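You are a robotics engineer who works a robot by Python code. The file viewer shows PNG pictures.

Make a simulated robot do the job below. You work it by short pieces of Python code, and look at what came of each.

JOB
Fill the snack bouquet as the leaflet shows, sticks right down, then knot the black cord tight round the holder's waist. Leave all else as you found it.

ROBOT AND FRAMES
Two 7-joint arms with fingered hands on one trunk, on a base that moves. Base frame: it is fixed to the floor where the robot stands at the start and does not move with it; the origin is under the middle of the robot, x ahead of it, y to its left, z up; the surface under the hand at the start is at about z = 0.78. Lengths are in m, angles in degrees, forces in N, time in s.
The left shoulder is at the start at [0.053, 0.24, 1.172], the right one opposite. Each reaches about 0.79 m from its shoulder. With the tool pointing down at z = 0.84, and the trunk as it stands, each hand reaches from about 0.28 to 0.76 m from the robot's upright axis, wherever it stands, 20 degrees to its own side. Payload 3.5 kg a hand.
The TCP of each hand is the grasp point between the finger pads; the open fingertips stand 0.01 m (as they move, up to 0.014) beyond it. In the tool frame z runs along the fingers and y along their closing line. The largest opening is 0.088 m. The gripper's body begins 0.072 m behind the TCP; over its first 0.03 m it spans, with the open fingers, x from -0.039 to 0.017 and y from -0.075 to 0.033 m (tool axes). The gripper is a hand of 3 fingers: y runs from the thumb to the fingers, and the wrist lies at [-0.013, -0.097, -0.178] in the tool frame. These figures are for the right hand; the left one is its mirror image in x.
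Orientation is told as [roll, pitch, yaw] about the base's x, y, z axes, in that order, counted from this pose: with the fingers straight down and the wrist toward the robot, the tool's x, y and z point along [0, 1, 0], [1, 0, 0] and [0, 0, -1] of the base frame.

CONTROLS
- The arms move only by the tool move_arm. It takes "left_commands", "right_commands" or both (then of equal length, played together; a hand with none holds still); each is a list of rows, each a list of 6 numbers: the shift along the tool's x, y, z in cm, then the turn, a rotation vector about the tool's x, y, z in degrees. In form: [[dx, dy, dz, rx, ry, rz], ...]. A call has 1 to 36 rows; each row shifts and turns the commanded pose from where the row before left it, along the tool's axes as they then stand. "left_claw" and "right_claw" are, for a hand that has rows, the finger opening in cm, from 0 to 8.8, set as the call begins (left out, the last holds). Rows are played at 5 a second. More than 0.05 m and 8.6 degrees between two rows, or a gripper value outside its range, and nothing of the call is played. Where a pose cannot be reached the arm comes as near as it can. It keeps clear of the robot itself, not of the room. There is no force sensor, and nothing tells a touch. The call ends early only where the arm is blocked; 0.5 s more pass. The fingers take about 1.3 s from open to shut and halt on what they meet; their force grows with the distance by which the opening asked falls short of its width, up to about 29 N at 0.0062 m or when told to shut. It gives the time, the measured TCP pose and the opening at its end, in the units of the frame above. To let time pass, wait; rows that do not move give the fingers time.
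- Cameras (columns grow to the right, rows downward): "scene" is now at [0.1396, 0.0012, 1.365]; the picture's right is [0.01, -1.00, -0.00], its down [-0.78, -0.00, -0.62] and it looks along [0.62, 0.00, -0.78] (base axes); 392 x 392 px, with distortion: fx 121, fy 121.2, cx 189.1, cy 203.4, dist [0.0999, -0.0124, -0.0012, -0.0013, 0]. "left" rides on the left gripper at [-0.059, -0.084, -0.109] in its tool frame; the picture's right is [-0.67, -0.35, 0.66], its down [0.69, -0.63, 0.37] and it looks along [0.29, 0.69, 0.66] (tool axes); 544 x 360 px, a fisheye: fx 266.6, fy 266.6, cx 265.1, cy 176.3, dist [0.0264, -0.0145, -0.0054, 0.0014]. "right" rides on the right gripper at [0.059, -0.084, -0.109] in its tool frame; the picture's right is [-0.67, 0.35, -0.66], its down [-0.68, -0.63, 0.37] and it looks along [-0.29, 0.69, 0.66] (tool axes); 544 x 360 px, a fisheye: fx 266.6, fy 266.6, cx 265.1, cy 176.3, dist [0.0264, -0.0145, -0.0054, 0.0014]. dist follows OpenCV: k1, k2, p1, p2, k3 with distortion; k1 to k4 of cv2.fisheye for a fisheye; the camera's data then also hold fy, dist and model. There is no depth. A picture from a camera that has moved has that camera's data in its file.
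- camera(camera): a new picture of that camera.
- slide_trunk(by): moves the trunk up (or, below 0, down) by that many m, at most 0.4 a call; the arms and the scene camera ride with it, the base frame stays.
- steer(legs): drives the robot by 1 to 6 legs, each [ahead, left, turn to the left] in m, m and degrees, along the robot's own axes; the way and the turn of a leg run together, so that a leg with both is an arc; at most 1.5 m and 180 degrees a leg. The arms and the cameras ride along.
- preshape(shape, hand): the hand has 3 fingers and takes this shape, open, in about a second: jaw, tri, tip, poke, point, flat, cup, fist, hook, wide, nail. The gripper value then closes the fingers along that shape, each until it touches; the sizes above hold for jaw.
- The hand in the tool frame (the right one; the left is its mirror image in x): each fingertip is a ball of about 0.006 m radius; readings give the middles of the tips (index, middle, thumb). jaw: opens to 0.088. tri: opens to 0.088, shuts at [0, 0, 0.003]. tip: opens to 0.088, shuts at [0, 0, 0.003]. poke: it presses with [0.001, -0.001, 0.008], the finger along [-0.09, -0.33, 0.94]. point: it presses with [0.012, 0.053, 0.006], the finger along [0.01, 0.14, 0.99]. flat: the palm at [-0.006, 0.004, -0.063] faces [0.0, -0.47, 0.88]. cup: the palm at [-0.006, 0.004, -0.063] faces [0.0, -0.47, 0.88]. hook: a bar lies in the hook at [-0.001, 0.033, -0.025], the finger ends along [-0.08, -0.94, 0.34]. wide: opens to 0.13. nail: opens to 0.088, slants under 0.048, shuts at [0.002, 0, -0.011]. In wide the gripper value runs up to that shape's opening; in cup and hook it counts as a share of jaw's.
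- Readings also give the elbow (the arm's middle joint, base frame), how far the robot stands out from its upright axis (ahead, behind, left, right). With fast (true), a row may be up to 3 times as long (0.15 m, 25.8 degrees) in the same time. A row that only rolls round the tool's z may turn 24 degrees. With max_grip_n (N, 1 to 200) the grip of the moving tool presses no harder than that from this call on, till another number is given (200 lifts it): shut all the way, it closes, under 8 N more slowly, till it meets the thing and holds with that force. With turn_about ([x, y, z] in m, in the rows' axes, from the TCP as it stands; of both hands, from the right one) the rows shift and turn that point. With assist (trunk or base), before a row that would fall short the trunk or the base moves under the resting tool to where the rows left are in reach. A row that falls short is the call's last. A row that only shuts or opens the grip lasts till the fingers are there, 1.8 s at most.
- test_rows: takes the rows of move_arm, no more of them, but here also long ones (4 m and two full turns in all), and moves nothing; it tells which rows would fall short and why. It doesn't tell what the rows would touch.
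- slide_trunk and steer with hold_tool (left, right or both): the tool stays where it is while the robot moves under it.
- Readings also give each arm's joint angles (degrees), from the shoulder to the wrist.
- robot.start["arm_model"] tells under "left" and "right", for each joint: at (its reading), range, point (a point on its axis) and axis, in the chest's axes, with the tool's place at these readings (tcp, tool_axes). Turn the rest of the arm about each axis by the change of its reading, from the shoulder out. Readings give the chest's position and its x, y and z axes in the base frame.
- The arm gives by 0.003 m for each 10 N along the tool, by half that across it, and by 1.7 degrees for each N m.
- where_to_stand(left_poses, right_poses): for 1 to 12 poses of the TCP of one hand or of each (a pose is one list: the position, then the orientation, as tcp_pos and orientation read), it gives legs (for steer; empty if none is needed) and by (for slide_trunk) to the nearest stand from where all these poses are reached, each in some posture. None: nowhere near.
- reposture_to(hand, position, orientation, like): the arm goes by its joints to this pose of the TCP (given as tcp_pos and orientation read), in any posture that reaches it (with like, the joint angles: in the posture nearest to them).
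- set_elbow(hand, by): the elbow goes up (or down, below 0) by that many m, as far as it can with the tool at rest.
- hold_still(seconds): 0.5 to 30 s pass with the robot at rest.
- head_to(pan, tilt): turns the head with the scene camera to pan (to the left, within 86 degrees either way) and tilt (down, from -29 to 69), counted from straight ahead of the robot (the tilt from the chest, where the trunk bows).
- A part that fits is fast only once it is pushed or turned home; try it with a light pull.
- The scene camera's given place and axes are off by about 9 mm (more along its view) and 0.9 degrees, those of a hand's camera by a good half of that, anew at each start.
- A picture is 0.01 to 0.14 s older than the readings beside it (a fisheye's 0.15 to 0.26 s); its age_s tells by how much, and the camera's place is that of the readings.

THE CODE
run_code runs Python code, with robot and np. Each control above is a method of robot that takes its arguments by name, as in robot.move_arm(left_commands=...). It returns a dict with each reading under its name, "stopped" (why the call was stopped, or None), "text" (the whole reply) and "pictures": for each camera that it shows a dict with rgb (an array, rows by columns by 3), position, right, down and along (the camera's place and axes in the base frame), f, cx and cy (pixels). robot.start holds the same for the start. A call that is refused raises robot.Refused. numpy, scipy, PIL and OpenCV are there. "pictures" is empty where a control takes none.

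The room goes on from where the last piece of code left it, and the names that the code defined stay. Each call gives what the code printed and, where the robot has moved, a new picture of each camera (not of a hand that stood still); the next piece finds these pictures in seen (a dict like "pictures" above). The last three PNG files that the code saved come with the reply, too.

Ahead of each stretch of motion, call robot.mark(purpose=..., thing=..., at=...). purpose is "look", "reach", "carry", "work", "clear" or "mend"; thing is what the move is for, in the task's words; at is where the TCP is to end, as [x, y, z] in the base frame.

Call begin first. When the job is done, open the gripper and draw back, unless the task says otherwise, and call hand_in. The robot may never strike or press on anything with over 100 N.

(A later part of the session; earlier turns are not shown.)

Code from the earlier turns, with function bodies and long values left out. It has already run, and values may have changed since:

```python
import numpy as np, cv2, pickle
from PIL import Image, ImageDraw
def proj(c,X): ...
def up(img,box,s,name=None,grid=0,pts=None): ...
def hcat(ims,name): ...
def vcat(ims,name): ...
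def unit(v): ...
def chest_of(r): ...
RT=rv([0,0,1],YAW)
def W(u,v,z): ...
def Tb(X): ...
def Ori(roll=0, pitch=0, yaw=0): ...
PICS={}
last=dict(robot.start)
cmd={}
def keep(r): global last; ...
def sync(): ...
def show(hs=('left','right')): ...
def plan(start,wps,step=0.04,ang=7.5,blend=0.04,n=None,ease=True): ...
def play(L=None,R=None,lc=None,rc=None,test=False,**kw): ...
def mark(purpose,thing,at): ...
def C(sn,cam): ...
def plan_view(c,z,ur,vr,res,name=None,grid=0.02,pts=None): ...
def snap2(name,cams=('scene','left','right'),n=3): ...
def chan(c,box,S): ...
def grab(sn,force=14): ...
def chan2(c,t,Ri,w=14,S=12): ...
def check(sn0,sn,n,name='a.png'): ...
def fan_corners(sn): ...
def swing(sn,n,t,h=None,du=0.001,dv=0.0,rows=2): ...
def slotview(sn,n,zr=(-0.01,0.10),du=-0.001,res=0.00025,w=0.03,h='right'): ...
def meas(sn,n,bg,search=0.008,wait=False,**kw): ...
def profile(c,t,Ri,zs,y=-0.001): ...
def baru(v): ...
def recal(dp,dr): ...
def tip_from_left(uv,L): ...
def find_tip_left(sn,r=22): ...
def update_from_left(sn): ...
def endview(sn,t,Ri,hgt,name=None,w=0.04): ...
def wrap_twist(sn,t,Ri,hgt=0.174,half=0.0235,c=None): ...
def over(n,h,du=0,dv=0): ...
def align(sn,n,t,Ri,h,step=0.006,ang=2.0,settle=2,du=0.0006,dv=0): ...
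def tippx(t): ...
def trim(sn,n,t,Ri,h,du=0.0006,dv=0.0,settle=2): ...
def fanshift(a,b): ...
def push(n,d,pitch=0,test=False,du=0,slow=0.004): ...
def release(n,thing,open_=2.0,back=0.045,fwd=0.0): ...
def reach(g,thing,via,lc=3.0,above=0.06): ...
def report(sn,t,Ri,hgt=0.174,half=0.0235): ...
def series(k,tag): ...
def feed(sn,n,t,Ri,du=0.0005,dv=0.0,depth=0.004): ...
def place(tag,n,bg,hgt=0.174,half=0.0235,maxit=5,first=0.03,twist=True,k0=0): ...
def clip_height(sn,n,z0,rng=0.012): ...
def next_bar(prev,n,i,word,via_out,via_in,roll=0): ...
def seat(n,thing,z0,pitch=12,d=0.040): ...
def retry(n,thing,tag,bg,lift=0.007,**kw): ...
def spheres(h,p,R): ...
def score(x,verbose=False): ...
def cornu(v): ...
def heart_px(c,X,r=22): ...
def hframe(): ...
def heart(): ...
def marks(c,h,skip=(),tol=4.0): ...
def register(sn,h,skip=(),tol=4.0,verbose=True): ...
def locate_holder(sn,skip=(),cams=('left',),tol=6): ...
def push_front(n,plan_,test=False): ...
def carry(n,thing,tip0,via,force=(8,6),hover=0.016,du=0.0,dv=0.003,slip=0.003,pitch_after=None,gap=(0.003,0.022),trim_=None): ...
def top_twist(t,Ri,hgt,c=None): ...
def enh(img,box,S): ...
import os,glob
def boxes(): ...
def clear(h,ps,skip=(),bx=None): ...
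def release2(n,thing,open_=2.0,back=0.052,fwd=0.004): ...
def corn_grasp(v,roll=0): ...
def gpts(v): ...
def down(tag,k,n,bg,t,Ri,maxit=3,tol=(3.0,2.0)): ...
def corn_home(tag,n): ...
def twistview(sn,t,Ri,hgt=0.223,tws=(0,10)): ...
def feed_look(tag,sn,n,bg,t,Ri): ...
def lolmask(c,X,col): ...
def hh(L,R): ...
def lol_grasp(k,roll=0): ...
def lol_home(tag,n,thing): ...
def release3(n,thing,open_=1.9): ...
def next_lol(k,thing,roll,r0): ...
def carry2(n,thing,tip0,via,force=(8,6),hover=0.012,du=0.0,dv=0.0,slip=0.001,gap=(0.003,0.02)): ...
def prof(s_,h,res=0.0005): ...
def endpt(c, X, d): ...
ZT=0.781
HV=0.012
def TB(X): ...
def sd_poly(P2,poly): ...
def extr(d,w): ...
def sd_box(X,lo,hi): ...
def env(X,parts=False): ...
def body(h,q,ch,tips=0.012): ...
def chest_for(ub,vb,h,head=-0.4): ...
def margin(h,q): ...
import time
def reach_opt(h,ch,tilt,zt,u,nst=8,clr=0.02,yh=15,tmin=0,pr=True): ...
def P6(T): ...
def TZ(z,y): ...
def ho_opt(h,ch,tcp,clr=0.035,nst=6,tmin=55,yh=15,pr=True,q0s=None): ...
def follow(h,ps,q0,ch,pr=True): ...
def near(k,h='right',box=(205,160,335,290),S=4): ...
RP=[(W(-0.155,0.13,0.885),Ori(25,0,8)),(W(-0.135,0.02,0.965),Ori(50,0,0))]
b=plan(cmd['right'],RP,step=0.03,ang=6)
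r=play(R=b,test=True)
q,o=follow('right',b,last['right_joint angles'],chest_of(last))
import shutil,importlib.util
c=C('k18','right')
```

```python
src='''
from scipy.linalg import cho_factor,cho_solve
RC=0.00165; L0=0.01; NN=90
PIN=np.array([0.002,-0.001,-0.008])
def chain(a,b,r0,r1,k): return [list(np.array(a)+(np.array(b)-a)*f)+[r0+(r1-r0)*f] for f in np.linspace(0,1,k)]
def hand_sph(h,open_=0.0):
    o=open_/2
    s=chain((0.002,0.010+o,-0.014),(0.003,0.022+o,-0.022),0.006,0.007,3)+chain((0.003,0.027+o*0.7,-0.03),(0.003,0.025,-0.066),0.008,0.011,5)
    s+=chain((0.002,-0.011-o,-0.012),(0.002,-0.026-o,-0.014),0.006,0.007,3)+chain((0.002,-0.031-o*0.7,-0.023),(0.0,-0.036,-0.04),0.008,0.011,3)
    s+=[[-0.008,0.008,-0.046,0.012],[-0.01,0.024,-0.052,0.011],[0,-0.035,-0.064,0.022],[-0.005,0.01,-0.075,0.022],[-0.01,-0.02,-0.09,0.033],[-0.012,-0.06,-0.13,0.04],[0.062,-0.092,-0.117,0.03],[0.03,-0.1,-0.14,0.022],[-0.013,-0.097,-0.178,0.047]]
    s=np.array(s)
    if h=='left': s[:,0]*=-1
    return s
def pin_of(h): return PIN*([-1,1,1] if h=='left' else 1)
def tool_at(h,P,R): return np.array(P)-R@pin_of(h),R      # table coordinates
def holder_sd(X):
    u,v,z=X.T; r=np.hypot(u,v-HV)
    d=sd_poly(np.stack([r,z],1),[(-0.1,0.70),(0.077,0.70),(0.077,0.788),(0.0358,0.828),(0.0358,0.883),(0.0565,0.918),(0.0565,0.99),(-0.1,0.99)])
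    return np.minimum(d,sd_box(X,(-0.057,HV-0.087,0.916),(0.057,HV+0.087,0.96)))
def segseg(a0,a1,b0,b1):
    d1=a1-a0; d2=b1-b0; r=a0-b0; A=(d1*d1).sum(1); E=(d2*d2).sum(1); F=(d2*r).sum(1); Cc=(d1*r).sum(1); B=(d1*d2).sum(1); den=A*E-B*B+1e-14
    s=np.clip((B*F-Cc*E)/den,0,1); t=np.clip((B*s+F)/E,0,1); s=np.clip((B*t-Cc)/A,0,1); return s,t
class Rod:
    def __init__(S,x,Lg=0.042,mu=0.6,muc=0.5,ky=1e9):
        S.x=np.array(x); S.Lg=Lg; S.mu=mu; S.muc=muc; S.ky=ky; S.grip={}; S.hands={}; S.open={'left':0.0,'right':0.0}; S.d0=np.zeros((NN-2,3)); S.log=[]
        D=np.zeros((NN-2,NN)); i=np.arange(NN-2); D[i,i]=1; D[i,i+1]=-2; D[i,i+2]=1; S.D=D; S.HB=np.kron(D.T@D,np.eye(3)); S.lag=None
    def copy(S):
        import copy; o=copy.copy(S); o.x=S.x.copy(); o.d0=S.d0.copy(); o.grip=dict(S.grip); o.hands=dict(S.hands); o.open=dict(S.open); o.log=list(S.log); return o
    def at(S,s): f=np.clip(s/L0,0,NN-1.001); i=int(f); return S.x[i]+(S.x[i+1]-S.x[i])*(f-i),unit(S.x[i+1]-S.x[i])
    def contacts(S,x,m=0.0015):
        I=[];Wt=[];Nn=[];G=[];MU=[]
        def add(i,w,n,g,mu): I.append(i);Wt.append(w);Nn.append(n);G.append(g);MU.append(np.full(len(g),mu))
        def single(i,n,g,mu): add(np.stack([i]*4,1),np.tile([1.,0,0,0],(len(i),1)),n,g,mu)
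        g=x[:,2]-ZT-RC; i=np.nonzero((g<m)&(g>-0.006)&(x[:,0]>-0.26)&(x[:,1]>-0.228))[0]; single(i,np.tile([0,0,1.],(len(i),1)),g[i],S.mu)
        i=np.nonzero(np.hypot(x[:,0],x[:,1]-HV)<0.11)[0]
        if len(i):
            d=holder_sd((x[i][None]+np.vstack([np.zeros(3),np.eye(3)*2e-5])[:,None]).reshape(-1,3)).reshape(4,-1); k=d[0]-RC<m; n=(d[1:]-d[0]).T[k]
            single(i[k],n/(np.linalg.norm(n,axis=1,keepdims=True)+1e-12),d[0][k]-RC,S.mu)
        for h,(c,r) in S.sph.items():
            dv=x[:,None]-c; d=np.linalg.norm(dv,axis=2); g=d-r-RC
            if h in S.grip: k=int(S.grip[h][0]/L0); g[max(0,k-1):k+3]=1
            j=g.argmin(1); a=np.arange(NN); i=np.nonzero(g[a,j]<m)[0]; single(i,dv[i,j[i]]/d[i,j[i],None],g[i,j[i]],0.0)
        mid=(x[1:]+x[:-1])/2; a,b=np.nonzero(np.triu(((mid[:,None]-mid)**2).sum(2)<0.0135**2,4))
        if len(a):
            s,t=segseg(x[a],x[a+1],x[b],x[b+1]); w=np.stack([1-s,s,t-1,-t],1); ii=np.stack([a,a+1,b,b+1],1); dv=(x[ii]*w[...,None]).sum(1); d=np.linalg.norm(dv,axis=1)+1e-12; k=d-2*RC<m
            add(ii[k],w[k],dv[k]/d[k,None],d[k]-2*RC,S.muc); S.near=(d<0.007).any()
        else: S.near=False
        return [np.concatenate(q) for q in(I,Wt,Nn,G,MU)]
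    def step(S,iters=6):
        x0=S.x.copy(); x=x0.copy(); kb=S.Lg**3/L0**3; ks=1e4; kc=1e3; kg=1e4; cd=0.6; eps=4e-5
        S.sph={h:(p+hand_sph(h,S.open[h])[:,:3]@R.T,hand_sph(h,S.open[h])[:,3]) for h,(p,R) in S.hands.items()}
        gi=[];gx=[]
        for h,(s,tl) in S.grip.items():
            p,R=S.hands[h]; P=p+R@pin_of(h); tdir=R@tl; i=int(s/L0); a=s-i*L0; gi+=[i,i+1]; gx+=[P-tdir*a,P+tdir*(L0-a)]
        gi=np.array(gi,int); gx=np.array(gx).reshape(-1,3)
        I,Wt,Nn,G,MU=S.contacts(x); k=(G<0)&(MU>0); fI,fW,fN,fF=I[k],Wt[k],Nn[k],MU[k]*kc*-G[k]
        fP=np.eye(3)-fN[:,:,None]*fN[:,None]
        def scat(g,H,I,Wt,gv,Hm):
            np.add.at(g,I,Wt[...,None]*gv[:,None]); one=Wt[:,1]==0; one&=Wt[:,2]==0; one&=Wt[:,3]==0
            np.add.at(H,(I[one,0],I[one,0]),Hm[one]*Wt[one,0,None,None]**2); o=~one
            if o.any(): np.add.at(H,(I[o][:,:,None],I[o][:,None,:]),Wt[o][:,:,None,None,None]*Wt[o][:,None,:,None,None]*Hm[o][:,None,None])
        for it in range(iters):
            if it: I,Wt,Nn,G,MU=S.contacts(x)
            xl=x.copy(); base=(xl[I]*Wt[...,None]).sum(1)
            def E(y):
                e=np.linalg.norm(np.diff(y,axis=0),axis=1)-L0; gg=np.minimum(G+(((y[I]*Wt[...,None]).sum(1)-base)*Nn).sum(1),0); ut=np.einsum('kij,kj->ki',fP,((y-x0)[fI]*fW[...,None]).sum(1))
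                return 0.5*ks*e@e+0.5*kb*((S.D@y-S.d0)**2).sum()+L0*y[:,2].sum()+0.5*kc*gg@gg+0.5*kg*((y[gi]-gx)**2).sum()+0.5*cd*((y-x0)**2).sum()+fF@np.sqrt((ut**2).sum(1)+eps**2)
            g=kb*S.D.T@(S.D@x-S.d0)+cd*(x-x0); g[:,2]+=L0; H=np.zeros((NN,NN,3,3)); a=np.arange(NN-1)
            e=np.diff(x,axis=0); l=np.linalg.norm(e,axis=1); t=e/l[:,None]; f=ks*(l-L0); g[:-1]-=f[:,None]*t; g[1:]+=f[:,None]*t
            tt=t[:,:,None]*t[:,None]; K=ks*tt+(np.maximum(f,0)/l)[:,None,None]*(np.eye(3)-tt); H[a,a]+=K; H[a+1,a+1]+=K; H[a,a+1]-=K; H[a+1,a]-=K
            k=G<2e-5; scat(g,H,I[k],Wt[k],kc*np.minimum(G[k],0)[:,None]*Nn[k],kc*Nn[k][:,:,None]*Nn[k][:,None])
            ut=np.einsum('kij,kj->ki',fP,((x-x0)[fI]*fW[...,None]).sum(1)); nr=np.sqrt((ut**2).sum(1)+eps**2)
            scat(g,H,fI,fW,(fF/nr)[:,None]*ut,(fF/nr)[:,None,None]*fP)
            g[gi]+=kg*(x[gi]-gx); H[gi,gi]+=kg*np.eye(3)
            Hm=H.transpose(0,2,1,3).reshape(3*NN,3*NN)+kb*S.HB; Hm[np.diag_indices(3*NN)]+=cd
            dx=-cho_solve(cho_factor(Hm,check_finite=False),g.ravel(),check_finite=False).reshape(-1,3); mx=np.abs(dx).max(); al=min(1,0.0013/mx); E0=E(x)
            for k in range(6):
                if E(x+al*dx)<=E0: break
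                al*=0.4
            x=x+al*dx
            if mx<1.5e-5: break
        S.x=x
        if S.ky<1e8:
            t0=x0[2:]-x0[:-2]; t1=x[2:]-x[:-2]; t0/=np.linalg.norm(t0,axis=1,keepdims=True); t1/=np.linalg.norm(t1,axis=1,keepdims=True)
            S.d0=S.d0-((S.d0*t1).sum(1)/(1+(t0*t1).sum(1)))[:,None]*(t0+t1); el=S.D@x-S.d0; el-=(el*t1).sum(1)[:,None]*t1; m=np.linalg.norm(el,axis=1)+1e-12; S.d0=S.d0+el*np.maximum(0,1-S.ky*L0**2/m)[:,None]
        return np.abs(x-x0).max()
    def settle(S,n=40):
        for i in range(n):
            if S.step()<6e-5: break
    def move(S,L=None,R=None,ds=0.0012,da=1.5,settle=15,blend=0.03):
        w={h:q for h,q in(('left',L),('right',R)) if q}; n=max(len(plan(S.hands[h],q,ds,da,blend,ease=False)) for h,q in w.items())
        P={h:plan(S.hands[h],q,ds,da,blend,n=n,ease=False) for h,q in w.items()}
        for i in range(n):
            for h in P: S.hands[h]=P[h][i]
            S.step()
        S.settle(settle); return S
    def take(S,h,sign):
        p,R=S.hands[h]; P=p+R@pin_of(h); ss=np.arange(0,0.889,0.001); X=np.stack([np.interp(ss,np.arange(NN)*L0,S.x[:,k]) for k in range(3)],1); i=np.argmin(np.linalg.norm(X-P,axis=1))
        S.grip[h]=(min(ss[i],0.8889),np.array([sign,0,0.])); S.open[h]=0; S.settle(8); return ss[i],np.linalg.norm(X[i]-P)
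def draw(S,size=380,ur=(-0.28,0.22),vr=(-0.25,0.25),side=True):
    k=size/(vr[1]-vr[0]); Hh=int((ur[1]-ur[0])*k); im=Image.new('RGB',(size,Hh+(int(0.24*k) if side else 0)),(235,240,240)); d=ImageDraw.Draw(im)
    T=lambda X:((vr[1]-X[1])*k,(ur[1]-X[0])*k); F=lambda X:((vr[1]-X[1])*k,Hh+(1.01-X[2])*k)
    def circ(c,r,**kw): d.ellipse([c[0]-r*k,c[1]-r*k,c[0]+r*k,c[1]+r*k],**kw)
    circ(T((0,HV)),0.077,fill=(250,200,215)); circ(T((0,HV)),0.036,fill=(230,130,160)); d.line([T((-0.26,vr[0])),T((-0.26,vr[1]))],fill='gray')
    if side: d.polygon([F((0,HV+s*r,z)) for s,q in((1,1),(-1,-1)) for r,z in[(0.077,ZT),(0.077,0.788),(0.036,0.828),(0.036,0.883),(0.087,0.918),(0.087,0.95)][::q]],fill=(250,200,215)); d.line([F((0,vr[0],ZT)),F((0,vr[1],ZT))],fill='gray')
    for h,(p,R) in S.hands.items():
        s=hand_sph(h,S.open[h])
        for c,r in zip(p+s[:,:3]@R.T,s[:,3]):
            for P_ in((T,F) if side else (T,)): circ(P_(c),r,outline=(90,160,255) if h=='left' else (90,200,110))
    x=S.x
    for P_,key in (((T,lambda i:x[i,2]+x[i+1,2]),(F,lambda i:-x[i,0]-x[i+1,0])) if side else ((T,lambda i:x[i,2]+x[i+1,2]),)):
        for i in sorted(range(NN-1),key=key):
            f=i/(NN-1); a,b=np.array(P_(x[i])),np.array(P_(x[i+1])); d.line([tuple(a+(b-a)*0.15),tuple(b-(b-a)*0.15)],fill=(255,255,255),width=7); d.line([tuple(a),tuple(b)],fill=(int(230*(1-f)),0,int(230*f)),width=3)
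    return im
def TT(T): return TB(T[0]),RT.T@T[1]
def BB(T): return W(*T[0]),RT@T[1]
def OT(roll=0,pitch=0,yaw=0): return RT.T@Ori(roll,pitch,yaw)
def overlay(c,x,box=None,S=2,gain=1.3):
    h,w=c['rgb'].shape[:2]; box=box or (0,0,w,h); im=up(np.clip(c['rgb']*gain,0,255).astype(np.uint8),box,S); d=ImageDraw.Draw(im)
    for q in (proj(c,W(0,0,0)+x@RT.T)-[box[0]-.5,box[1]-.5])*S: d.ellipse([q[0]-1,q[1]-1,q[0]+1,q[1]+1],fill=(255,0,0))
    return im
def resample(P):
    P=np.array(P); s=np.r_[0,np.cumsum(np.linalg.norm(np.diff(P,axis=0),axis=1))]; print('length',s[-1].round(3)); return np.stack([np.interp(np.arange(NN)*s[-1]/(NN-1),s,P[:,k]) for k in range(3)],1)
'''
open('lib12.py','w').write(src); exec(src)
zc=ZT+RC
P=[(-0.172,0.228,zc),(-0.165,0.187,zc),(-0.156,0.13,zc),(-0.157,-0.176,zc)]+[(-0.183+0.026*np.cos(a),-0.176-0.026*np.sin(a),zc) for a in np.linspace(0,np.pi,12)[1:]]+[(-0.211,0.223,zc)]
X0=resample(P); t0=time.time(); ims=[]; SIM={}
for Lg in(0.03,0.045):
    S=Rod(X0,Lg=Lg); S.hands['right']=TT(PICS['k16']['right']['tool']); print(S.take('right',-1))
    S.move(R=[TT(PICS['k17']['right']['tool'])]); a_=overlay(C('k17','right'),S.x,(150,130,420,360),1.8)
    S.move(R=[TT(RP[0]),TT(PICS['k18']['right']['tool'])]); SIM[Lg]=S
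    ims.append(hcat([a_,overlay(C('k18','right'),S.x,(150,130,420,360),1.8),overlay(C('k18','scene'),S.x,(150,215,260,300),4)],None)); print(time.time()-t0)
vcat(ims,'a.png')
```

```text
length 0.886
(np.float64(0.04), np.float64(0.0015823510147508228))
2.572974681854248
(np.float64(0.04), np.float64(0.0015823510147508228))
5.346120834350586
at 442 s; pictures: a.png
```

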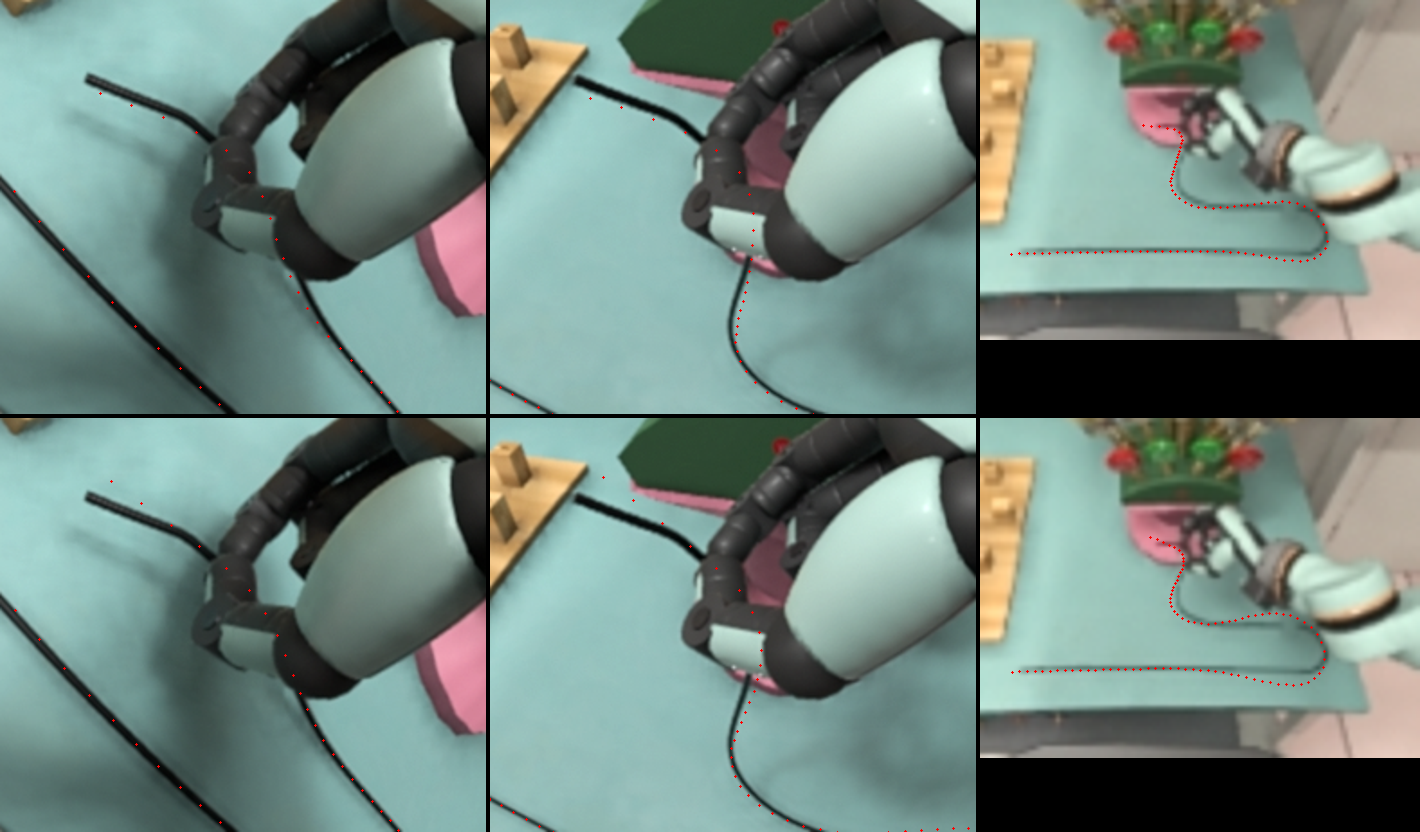

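```python
def OZ(z,y): return RT.T@TZ(z,y)
def fresh(Lg=0.045,mu=0.6,ky=30):
    S=Rod(X0,Lg=Lg,mu=mu,ky=ky); S.d0=S.D@S.x; S.d0[:36]=0; S.hands['right']=TT(PICS['k16']['right']['tool']); S.take('right',-1)
    S.move(R=[TT(PICS['k17']['right']['tool']),TT(RP[0]),TT(PICS['k18']['right']['tool'])],ds=0.002); return S
S=fresh(); S0=S.copy(); ims=[]
R1=(np.array([-0.11,-0.15,0.955]),OZ((0.35,0.75,-0.55),(0.9,-0.42,0)))
R2=(np.array([0.03,-0.15,0.915]),OZ((0.5,0.84,-0.2),(0.86,-0.5,-0.05)))
R3=(np.array([0.15,-0.085,0.90]),OZ((0.1,0.99,-0.05),(0.98,-0.1,-0.15)))
RG=OZ((-0.17,0.98,0.0),(0.96,0.17,-0.17)); R4=tool_at('right',(0.155,0.012,0.897),RG)
ch1=chest_for(-0.48,0.06,-0.08)
q,_=follow('right',[BB(T) for T in plan(TT(cmd['right']),[R1],0.03)],last['right_joint angles'],chest_of(last))
q,_=follow('right',[BB(R1)],q,ch1); q,o=follow('right',[BB(T) for T in plan(R1,[R2,R3,R4],0.025)],q,ch1); print([x[:3] for x in o])
S.move(R=[R1],ds=0.002); ims.append(draw(S)); S.move(R=[R2,R3,R4],ds=0.002); ims.append(draw(S)); S1=S.copy()
print([ (s_,S.at(s_)[0].round(3),S.at(s_)[1].round(2)) for s_ in(0.04,0.06,0.07,0.08)])
hcat(ims,'a.png')
```

```text
right min clr (0.031, 6, 'tray', 0.0, 26) max err 0.0 min margin 22 q end [ -1.  58. -44. 116. -20. -27. 150.]
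right min clr (0.039, 9, 'snacks', 0.102, 3) max err 0.102 min margin 3 q end [-63. 106.  62. 141.  12. -24. 166.]
right min clr (0.003, 9, 'snacks', 0.1522, 3) max err 0.1522 min margin 3 q end [  83.   44. -100.   65.   38.   42.  127.]
[(0.003, 9, 'snacks'), (0.087, 11, 'tray'), (0.068, 11, 'tray'), (0.059, 11, 'tray'), (0.06, 11, 'tray'), (0.06, 11, 'tray'), (0.056, 11, 'tray'), (0.049, 11, 'tray'), (0.043, 11, 'tray'), (0.047, 8, 'tray'), (0.052, 8, 'tray'), (0.056, 7, 'tray'), (0.05, 0, 'snacks'), (0.04, 0, 'snacks'), (0.031, 0, 'snacks'), (0.026, 0, 'snacks'), (0.025, 0, 'snacks')]
[(0.04, array([0.155, 0.012, 0.897]), array([-0.17, -0.03, -0.98])), (0.06, array([0.149, 0.01 , 0.878]), array([-0.49, -0.24, -0.84])), (0.07, array([0.144, 0.008, 0.87 ]), array([-0.54, -0.31, -0.78])), (0.08, array([0.139, 0.005, 0.862]), array([-0.58, -0.35, -0.74]))]
at 442 s; pictures: a.png
```

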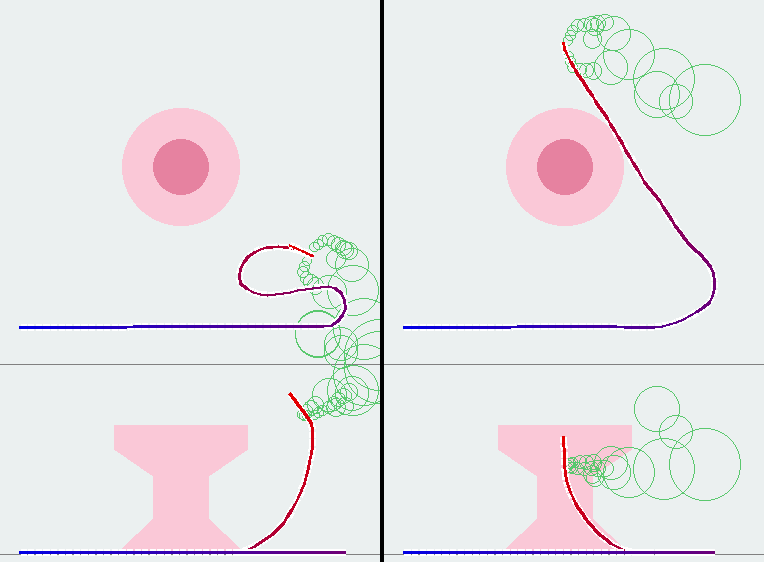

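```python
def mir(T): 
    p,R=T; M=np.diag([1,-1,1.]); R2=M@R@np.diag([-1,1,1.]); return np.array([p[0],2*HV-p[1],p[2]]),R2
def handover(S,s=0.072):
    RL=OZ((-0.28,-0.96,-0.05),(0.93,-0.27,-0.22)); P=S.at(s)[0]; S.hands['left']=tool_at('left',P,RL); print(S.take('left',1)); del S.grip['right']; del S.hands['right']; return S
ims=[]; t0=time.time(); SS={}
for zz in(0.87,0.905):
    S=handover(S1.copy())
    L3=(np.array([0.135,0.105,zz]),mir(R3)[1]); L2=(np.array([0.02,0.165,zz]),mir(R2)[1]); L1=(np.array([-0.10,0.15,zz]),OZ((0.3,-0.75,-0.6),(0.93,0.37,0)))
    S.move(L=[L3,L2],ds=0.002); ims.append(draw(S,330)); S.move(L=[L1,(np.array([-0.19,0.10,zz]),OT(-50,0,0))],ds=0.002); ims.append(draw(S,330)); SS[zz]=S
    print(time.time()-t0)
hcat(ims,'a.png')
```

```text
(np.float64(0.07200000000000001), np.float64(2.6020852139652106e-18))
6.866297006607056
(np.float64(0.07200000000000001), np.float64(2.6020852139652106e-18))
14.023891687393188
at 442 s; pictures: a.png
```

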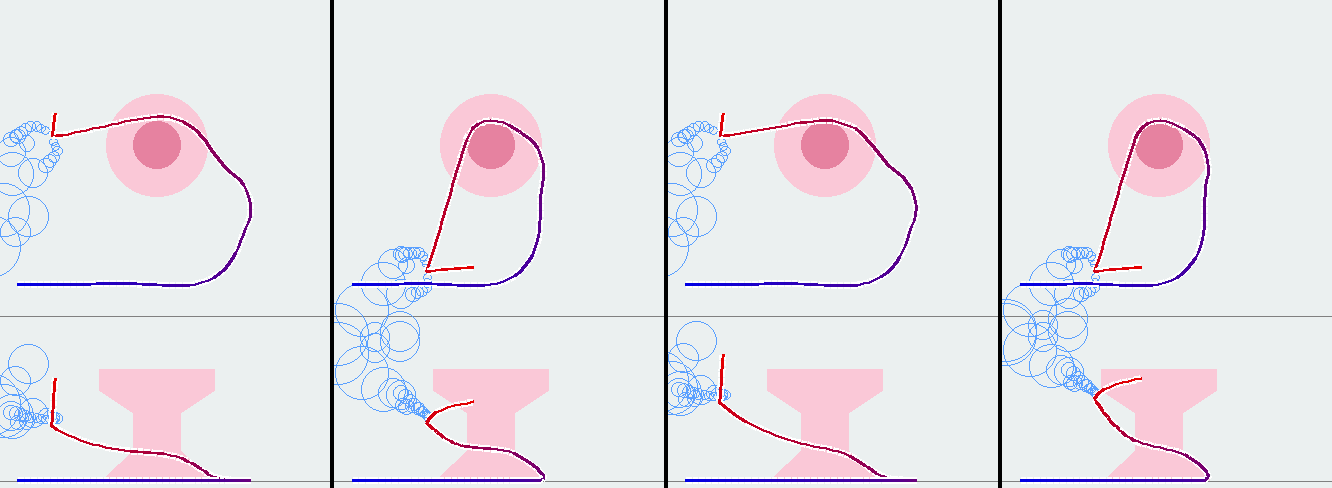

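```python
def hhs(S):
    a,b=[(S.hands[h][0]+hand_sph(h)[:,:3]@S.hands[h][1].T,hand_sph(h)[:,3]) for h in('left','right')]
    return (np.linalg.norm(a[0][:,None]-b[0],axis=2)-a[1][:,None]-b[1]).min().round(3)
def crossings(x):
    out=[]
    for i in range(NN-1):
        for j in range(i+2,NN-1):
            a=x[i+1]-x[i]; b=x[j+1]-x[j]; den=a[0]*b[1]-a[1]*b[0]
            if abs(den)<1e-12: continue
            r=x[j]-x[i]; s=(r[0]*b[1]-r[1]*b[0])/den; t=(r[0]*a[1]-r[1]*a[0])/den
            if 0<=s<1 and 0<=t<1: out.append((round((i+s)*L0,3),round((j+t)*L0,3),'A over' if (x[i]+a*s)[2]>(x[j]+b*t)[2] else 'A under'))
    return out
def pinT(h,u,v,hgt,roll=0,pitch=0,yaw=0): return tool_at(h,(u,v,ZT+RC+hgt),OT(roll,pitch,yaw))
def heading(t): return np.degrees(np.arctan2(-t[0],t[1]))   # yaw whose tool x lies along t
def around(Lg,mu,ky):
    S=fresh(Lg,mu,ky); S.move(R=[R1,R2,R3,R4],ds=0.003,da=3); handover(S)
    LA=[(np.array([0.135,0.105,0.885]),OZ((0.0,-0.9,-0.4),(0.98,0,-0.1))),(np.array([0.03,0.165,0.885]),OZ((0.25,-0.7,-0.65),(0.7,-0.35,0.6))),pinT('left',-0.10,0.16,0.10,-25,0,-45)]
    S.move(L=LA,ds=0.0025,da=3); return S
t0=time.time(); SA={k:around(*k) for k in((0.045,0.6,30),(0.045,0.6,1e9),(0.055,0.4,60))}; print(time.time()-t0)
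hcat([draw(S,400) for S in SA.values()],'a.png')
```

```text
(np.float64(0.07200000000000001), np.float64(3.469446951953614e-18))
(np.float64(0.07200000000000001), np.float64(2.797157557069881e-17))
(np.float64(0.07200000000000001), np.float64(2.787728152484798e-17))
30.032660484313965
at 442 s; pictures: a.png
```

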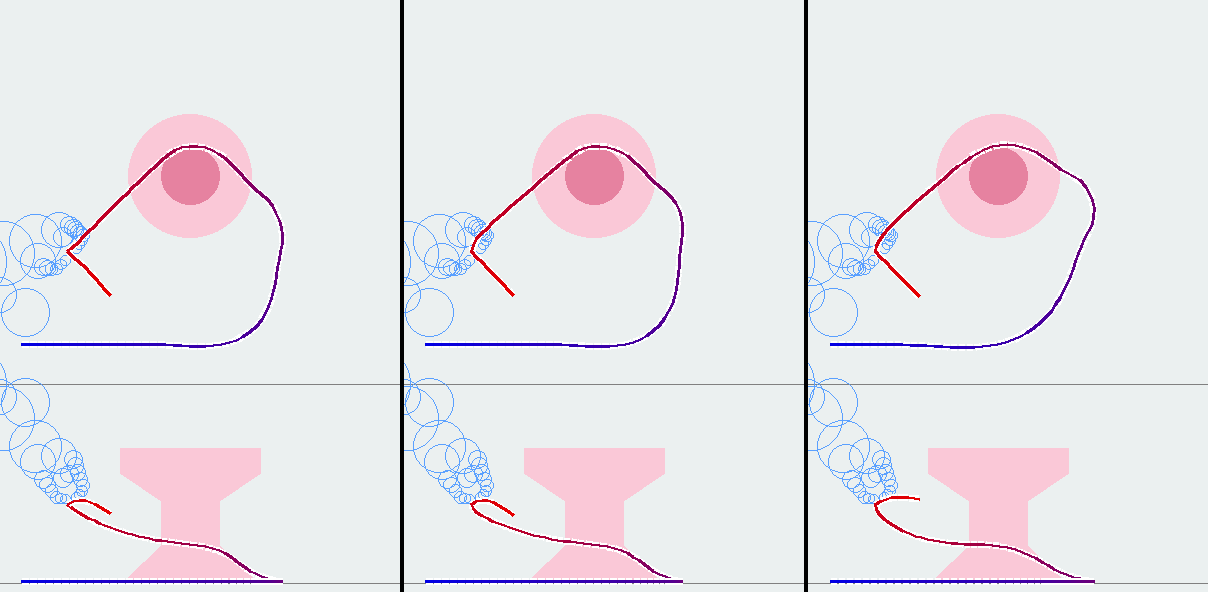

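```python
def pick(S,h,s,sign,roll=0,dy=0):
    P,t=S.at(s); yaw=heading(t*sign); S.hands[h]=tool_at(h,P,OT(roll,0,yaw+dy)); S.take(h,sign); return P,yaw
def tuck1(S,sR=0.66):
    ims=[]; S=S.copy(); P,yw=pick(S,'right',sR,1); print(P.round(3),yw.round())
    S.move(R=[pinT('right',P[0],P[1],0.04,0,0,yw),pinT('right',-0.135,0.0,0.11,10,0,-20),pinT('right',-0.115,-0.075,0.05,30,0,-10)],ds=0.002); ims.append(draw(S,340,(-0.28,0.1))); print(hhs(S))
    S.move(L=[pinT('left',-0.20,0.115,0.06,-15,0,-20),pinT('left',-0.195,0.08,0.004,-5,0,0),pinT('left',-0.165,0.07,0.002,0,0,0)],ds=0.002); ims.append(draw(S,340,(-0.28,0.1))); print(hhs(S),crossings(S.x))
    S.move(R=[pinT('right',-0.16,-0.06,0.06,25,0,0),pinT('right',-0.225,-0.03,0.04,25,0,0),pinT('right',-0.225,-0.025,0.003,20,0,0)],ds=0.002); ims.append(draw(S,340,(-0.28,0.1))); print(hhs(S),crossings(S.x))
    for h in('right','left'): del S.grip[h]; del S.hands[h]; S.settle(40)
    ims.append(draw(S,340,(-0.28,0.1))); print(crossings(S.x)); return S,hcat(ims,None)
ks=list(SA); out=[tuck1(SA[k]) for k in ks[:2]]; vcat([o[1] for o in out],'a.png')
```

```text
[-0.213 -0.007  0.783] 0.0
0.213
0.048 [(np.float64(0.082), np.float64(0.841), 'A over'), (np.float64(0.542), np.float64(0.683), 'A under')]
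0.004 [(np.float64(0.082), np.float64(0.841), 'A over')]
[(np.float64(0.082), np.float64(0.841), 'A over')]
[-0.213 -0.007  0.783] 1.0
0.213
0.048 [(np.float64(0.088), np.float64(0.848), 'A over'), (np.float64(0.549), np.float64(0.677), 'A under')]
0.004 [(np.float64(0.007), np.float64(0.722), 'A under'), (np.float64(0.088), np.float64(0.847), 'A over')]
[(np.float64(0.006), np.float64(0.726), 'A under'), (np.float64(0.091), np.float64(0.845), 'A over')]
at 442 s; pictures: a.png
```

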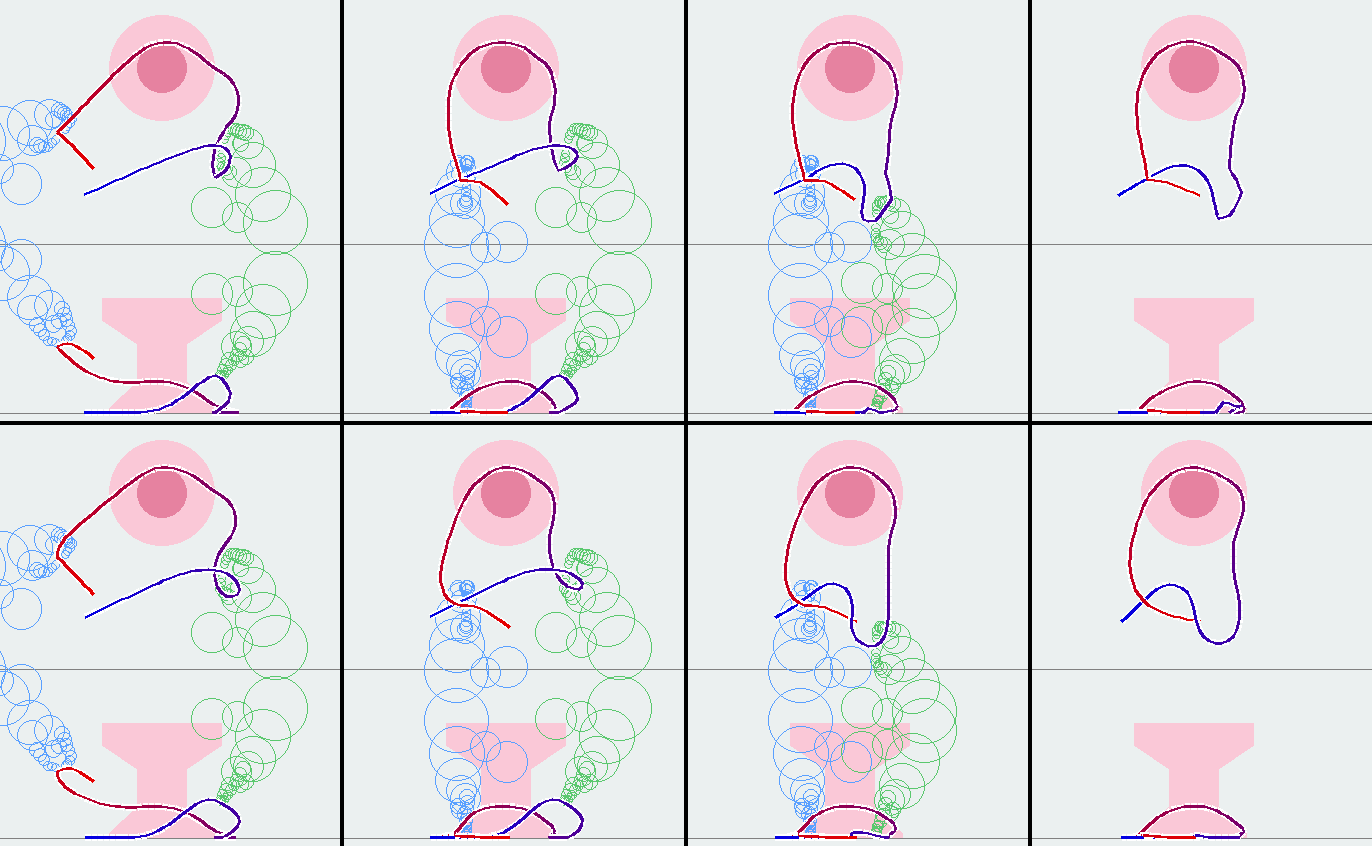

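```python
def around(Lg,mu,ky,s=0.065):
    S=fresh(Lg,mu,ky); S.move(R=[R1,R2,R3,R4],ds=0.003,da=3); handover(S,s)
    LA=[(np.array([0.135,0.105,0.885]),mir(R3)[1]),(np.array([0.03,0.165,0.885]),OZ((0.35,-0.85,-0.4),(0.9,0.4,0))),pinT('left',-0.10,0.15,0.09,-65,0,-10)]
    S.move(L=LA,ds=0.0025,da=3); return S
def peg1(S,sR=0.60,pu=-0.165,pv=0.055):
    ims=[]; S=S.copy(); P,yw=pick(S,'right',sR,1); print(P.round(3),yw.round()); D=lambda:(ims.append(draw(S,340,(-0.28,0.08),(-0.16,0.24))),print(hhs(S),crossings(S.x)))
    S.move(R=[pinT('right',P[0],P[1],0.04,0,0,yw),pinT('right',-0.12,-0.035,0.14,0,0,5)],ds=0.002)
    S.move(L=[pinT('left',pu+0.01,pv+0.05,0.07,-70,0,-5),pinT('left',pu,pv,0.05,-75,0,0)],ds=0.002); D()
    S.move(R=[pinT('right',-0.12,pv-0.005,0.14,0,0,5),pinT('right',pu-0.04,pv-0.005,0.14,0,0,5)],ds=0.002); D()
    S.move(R=[pinT('right',pu-0.06,pv-0.04,0.08,10,0,5),pinT('right',pu-0.055,pv-0.06,0.03,15,0,5)],ds=0.002); D()
    del S.grip['right']; del S.hands['right']; S.settle(60); D()
    return S,hcat(ims,None)
t0=time.time(); SA={k:around(*k) for k in((0.045,0.6,30),(0.055,0.4,1e9))}
out=[peg1(SA[k]) for k in SA]; vcat([o[1] for o in out],'a.png'); print(time.time()-t0)
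```

```text
(np.float64(0.065), np.float64(0.0))
(np.float64(0.065), np.float64(0.0))
[-0.201 -0.065  0.783] 26.0
0.115 [(np.float64(0.08), np.float64(0.765), 'A over')]
0.063 [(np.float64(0.007), np.float64(0.579), 'A under'), (np.float64(0.033), np.float64(0.676), 'A under'), (np.float64(0.078), np.float64(0.767), 'A over')]
0.053 [(np.float64(0.078), np.float64(0.767), 'A over'), (np.float64(0.607), np.float64(0.666), 'A over')]
Traceback (most recent call last):
  File "code223", line 14, in <module>
    out=[peg1(SA[k]) for k in SA]; vcat([o[1] for o in out],'a.png'); print(time.time()-t0)
         ~~~~^^^^^^^
  File "code223", line 11, in peg1
    del S.grip['right']; del S.hands['right']; S.settle(60); D()
                                                             ~^^
  File "code223", line 6, in <lambda>
    ims=[]; S=S.copy(); P,yw=pick(S,'right',sR,1); print(P.round(3),yw.round()); D=lambda:(ims.append(draw(S,340,(-0.28,0.08),(-0.16,0.24))),print(hhs(S),crossings(S.x)))
                                                                                                                                                   ~~~^^^
  File "code221", line 2, in hhs
    a,b=[(S.hands[h][0]+hand_sph(h)[:,:3]@S.hands[h][1].T,hand_sph(h)[:,3]) for h in('left','right')]
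          ~~~~~~~^^^
KeyError: 'right'
at 442 s; pictures: none, as the robot has not moved
```

```python
def hhs(S):
    if len(S.hands)<2: return None
    a,b=[(S.hands[h][0]+hand_sph(h)[:,:3]@S.hands[h][1].T,hand_sph(h)[:,3]) for h in('left','right')]
    return float((np.linalg.norm(a[0][:,None]-b[0],axis=2)-a[1][:,None]-b[1]).min().round(3))
_cr=crossings
def crossings(x): return [(float(a),float(b),c) for a,b,c in _cr(x)]
out=[peg1(SA[k]) for k in SA]; vcat([o[1] for o in out],'a.png')
```

```text
[-0.201 -0.065  0.783] 26.0
0.115 [(0.08, 0.765, 'A over')]
0.063 [(0.007, 0.579, 'A under'), (0.033, 0.676, 'A under'), (0.078, 0.767, 'A over')]
0.053 [(0.078, 0.767, 'A over'), (0.607, 0.666, 'A over')]
None [(0.078, 0.767, 'A over'), (0.574, 0.705, 'A over')]
[-0.176 -0.057  0.783] 46.0
0.115 [(0.091, 0.762, 'A over')]
0.063 [(0.079, 0.725, 'A under'), (0.086, 0.758, 'A over')]
0.053 [(0.063, 0.693, 'A under'), (0.106, 0.751, 'A over')]
None [(0.066, 0.692, 'A under'), (0.108, 0.752, 'A over')]
at 442 s; pictures: a.png
```

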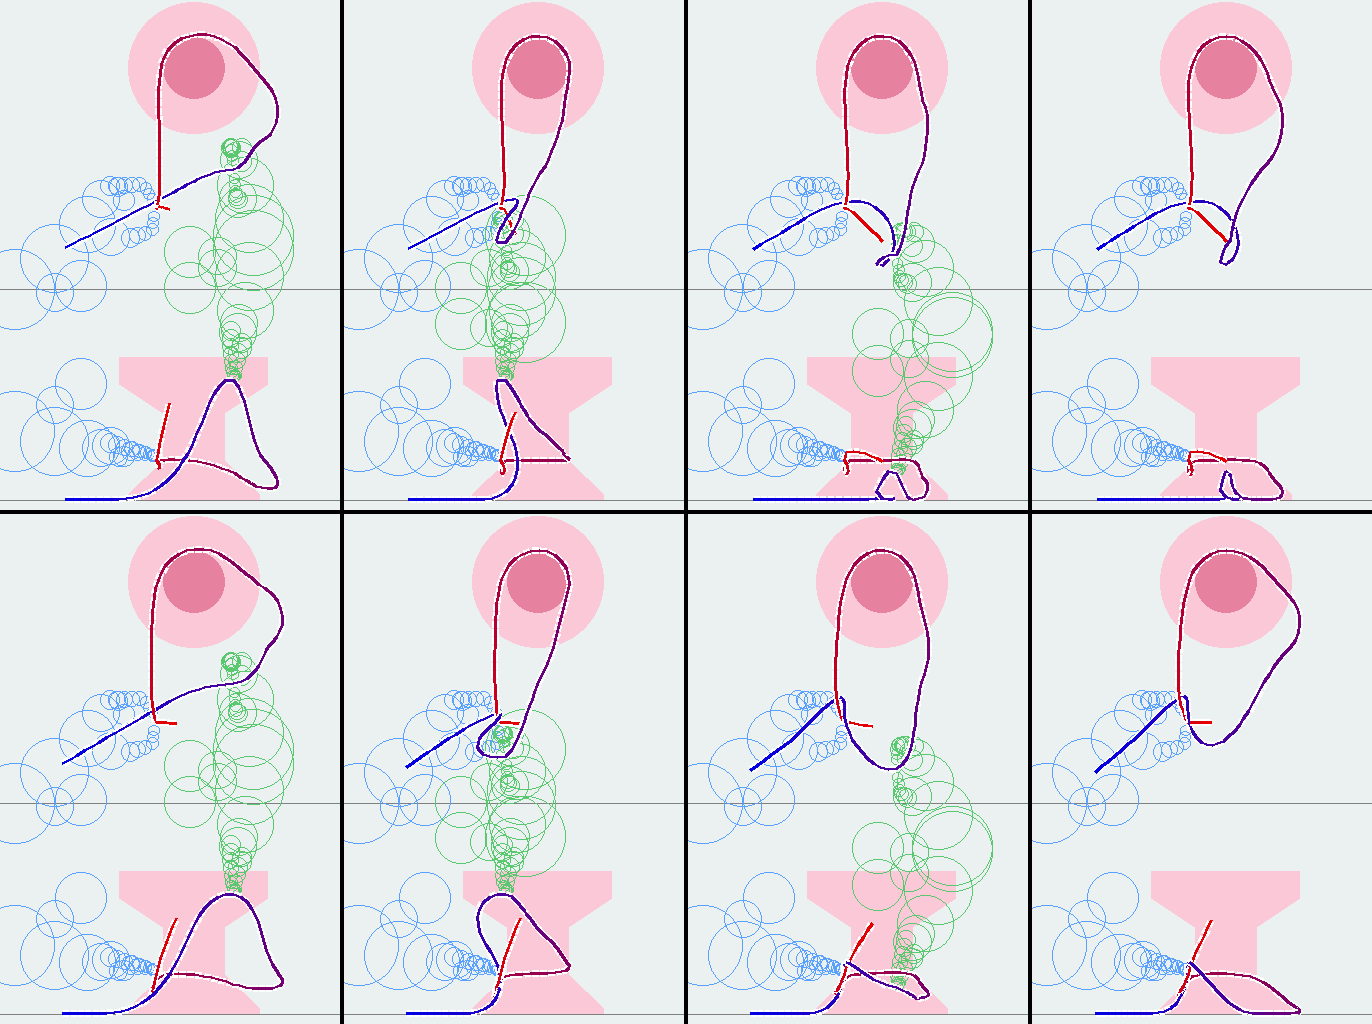

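```python
R2=(np.array([0.035,-0.155,0.915]),OZ((0.5,0.84,-0.2),(0.86,-0.5,-0.05)))
Lw2=(np.array([0.01,0.32,1.135]),OZ((0.5,-0.82,-0.28),(0.86,0.5,-0.05)))
b=plan(cmd['right'],[BB(R1),BB(R2)],step=0.03,ang=6,blend=0.06); a=plan(cmd['left'],[BB(Lw2)],n=len(b))
ch0=chest_of(last); ch1=chest_for(-0.48,0.06,-0.07)
qr,orr=follow('right',b,last['right_joint angles'],ch0); ql,ol=follow('left',a,last['left_joint angles'],ch0)
for f in (0.25,0.5,0.75,1):
    chf=chest_for(-0.48,0.06,0.15-0.22*f); qr,_=follow('right',[BB(R2)],qr,chf); ql,_=follow('left',[BB((Lw2[0]-[0,0,0.22*f],Lw2[1]))],ql,chf)
r=play(L=a,R=b,test=True)
if 'every row' in r['text'] and min(orr)[0]>0.02 and min(ol)[0]>0.03:
    mark('carry','black cord',BB(R4)[0]); play(L=a,R=b); show(); s=snap2('k19',('right','scene'),n=2)
    up(s['scene']['rgb'],(130,180,290,310),5,'a.png')
```

```text
right min clr (0.03, 6, 'tray', 0.0, 26) max err 0.0001 min margin 20 q end [  8.  22. -16.  70. -43.  16. 141.]
left min clr (0.083, 11, 'snacks', 0.0001, 3) max err 0.0001 min margin 3 q end [ 15.  74. -35. 116.  -4. -23. 169.]
right min clr (0.067, 11, 'tray', 0.0, 15) max err 0.0 min margin 15 q end [  8.  36. -25.  89. -37.  -1. 157.]
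left min clr (0.111, 11, 'snacks', 0.0, 3) max err 0.0 min margin 3 q end [ 13.  75. -31. 120.  -3. -25. 169.]
right min clr (0.067, 11, 'tray', 0.0, 7) max err 0.0 min margin 7 q end [ 11.  48. -31. 103. -27. -14. 165.]
left min clr (0.13, 0, 'snacks', 0.0, 3) max err 0.0 min margin 3 q end [ 10.  76. -27. 123.  -4. -25. 169.]
right min clr (0.067, 11, 'tray', 0.0, 4) max err 0.0 min margin 4 q end [ 15.  59. -32. 114. -16. -23. 168.]
left min clr (0.121, 4, 'rack', 0.0, 3) max err 0.0 min margin 3 q end [  8.  76. -23. 125.  -4. -26. 169.]
right min clr (0.067, 11, 'tray', 0.0, 4) max err 0.0 min margin 4 q end [ 18.  67. -29. 124.  -4. -31. 168.]
left min clr (0.066, 4, 'rack', 0.0, 3) max err 0.0 min margin 3 q end [  5.  76. -19. 127.  -4. -26. 169.]
TEST 12 every row is in reach
left fingertips at the last pose, as now bent (base frame): [[0.647, 0.042, 1.138], [0.646, 0.045, 1.124], [0.613, 0.018, 1.134]]
right fingertips at the last pose, as now bent (base frame): [[0.708, -0.446, 0.92], [0.685, -0.479, 0.919], [0.698, -0.443, 0.92]]
left rows 12 err mm [ 0.6 -1.   0.9] deg [ 0.25  0.23 -0.07] gap 0.0288
right rows 12 err mm [-0.3 -2.  -1.2] deg [ 0.13 -0.13  0.3 ] gap 0.0001
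left uvz [0.0106 0.319  1.1359] rpy(table) [-73.4   2.4  32. ] gap 0.0288 q [10.0, 68.7, -26.7, 117.2, 10.6, -23.6, 149.8] elb [-0.4   0.57  1.22]
right uvz [ 0.0347 -0.157   0.9138] rpy(table) [ 78.6   2.6 -31. ] gap 0.0001 q [8.1, 24.0, -18.8, 70.7, -34.8, 15.2, 136.0] elb [-0.4  -0.3   1.06]
t 445.0 stopped None
at 445 s; pictures: scene, right, left, a.png
```

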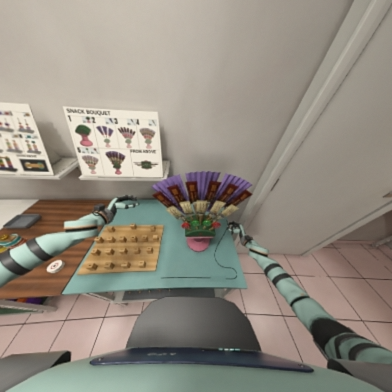

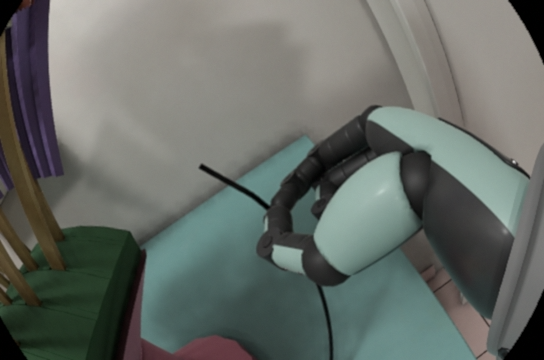

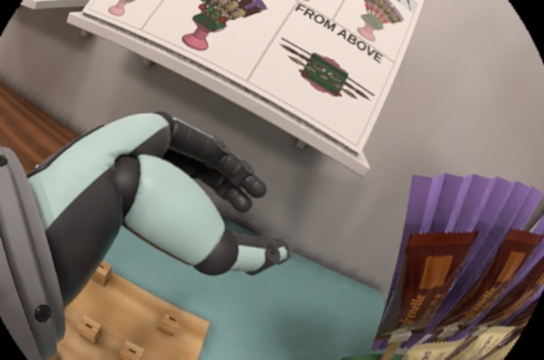

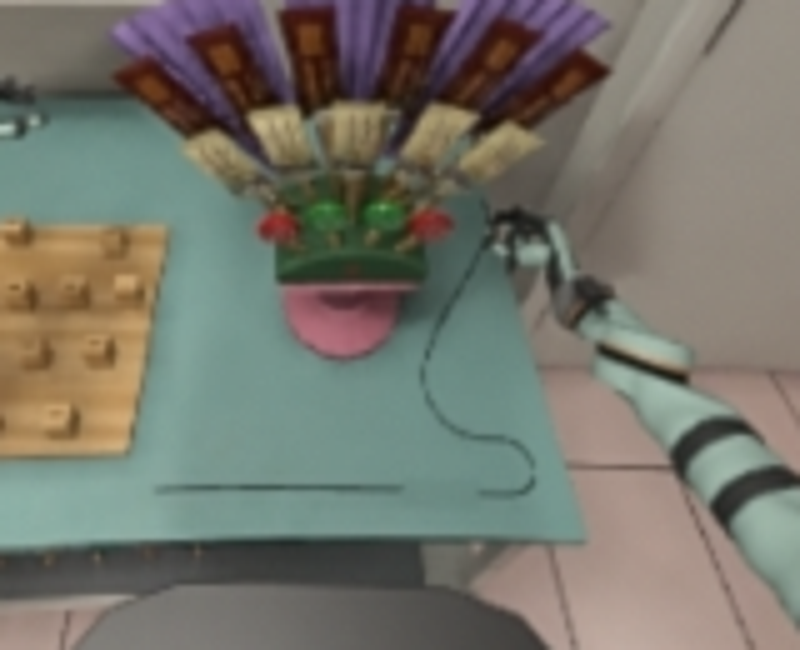

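```python
r=keep(robot.slide_trunk(by=-0.22,hold_tool='right')); print(r['stopped']); show(); print(last['chest position'],last['chest axes'],last['stands out'],last['trunk travel left (down, up)'])
print(chest_for(-0.48,0.06,-0.07)[0])
sync()
r=keep(robot.preshape(shape='nail',hand='left')); print(last['left_fingertips'],last['right_fingertips'])
ch1=chest_of(last)
b=plan(cmd['right'],[BB(R3),BB(R4)],step=0.025,ang=6,blend=0.05); qr,orr=follow('right',b,last['right_joint angles'],ch1); print([x[:3] for x in orr]); r=play(R=b,test=True)
```

```text
None
left uvz [0.0099 0.3183 0.9167] rpy(table) [-73.5   2.5  31.9] gap 0.0288 q [-0.9, 53.5, 1.2, 128.7, 41.9, -33.1, 111.2] elb [-0.42  0.54  0.92]
right uvz [ 0.0368 -0.1582  0.917 ] rpy(table) [ 78.5   2.4 -31.2] gap 0.0001 q [16.1, 66.4, -24.8, 126.1, -1.5, -31.1, 163.9] elb [-0.35 -0.45  0.96]
t 448.7 stopped None
[0.2007, -0.2789, 1.1032] [[0.9751, 0.1034, -0.196], [-0.1055, 0.9944, 0.0], [0.1949, 0.0207, 0.9806]] [0.543, 0.234, 0.561, 0.582] [-0.183, 0.272]
[ 0.1946 -0.2764  1.1036]
[[-0.0012, 0.049, 0.002], [0.007, -0.0035, -0.0363], [0.0005, -0.0492, 0.0008]] [[0.0025, 0.0035, -0.0103], [-0.0071, -0.0028, -0.0483], [0.0019, -0.0061, -0.0113]]
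right min clr (0.025, 0, 'snacks', 0.0, 17) max err 0.0 min margin 9 q end [ 67.  42. -67.  65.  -6.  33. 155.]
[(0.065, 11, 'tray'), (0.055, 11, 'tray'), (0.048, 11, 'tray'), (0.051, 11, 'tray'), (0.053, 8, 'tray'), (0.055, 7, 'tray'), (0.049, 0, 'snacks'), (0.04, 0, 'snacks'), (0.031, 0, 'snacks'), (0.026, 0, 'snacks'), (0.025, 0, 'snacks')]
TEST 11 every row is in reach
right fingertips at the last pose, as now bent (base frame): [[0.811, -0.255, 0.895], [0.814, -0.294, 0.887], [0.802, -0.259, 0.896]]
at 450 s; pictures: scene, left
```

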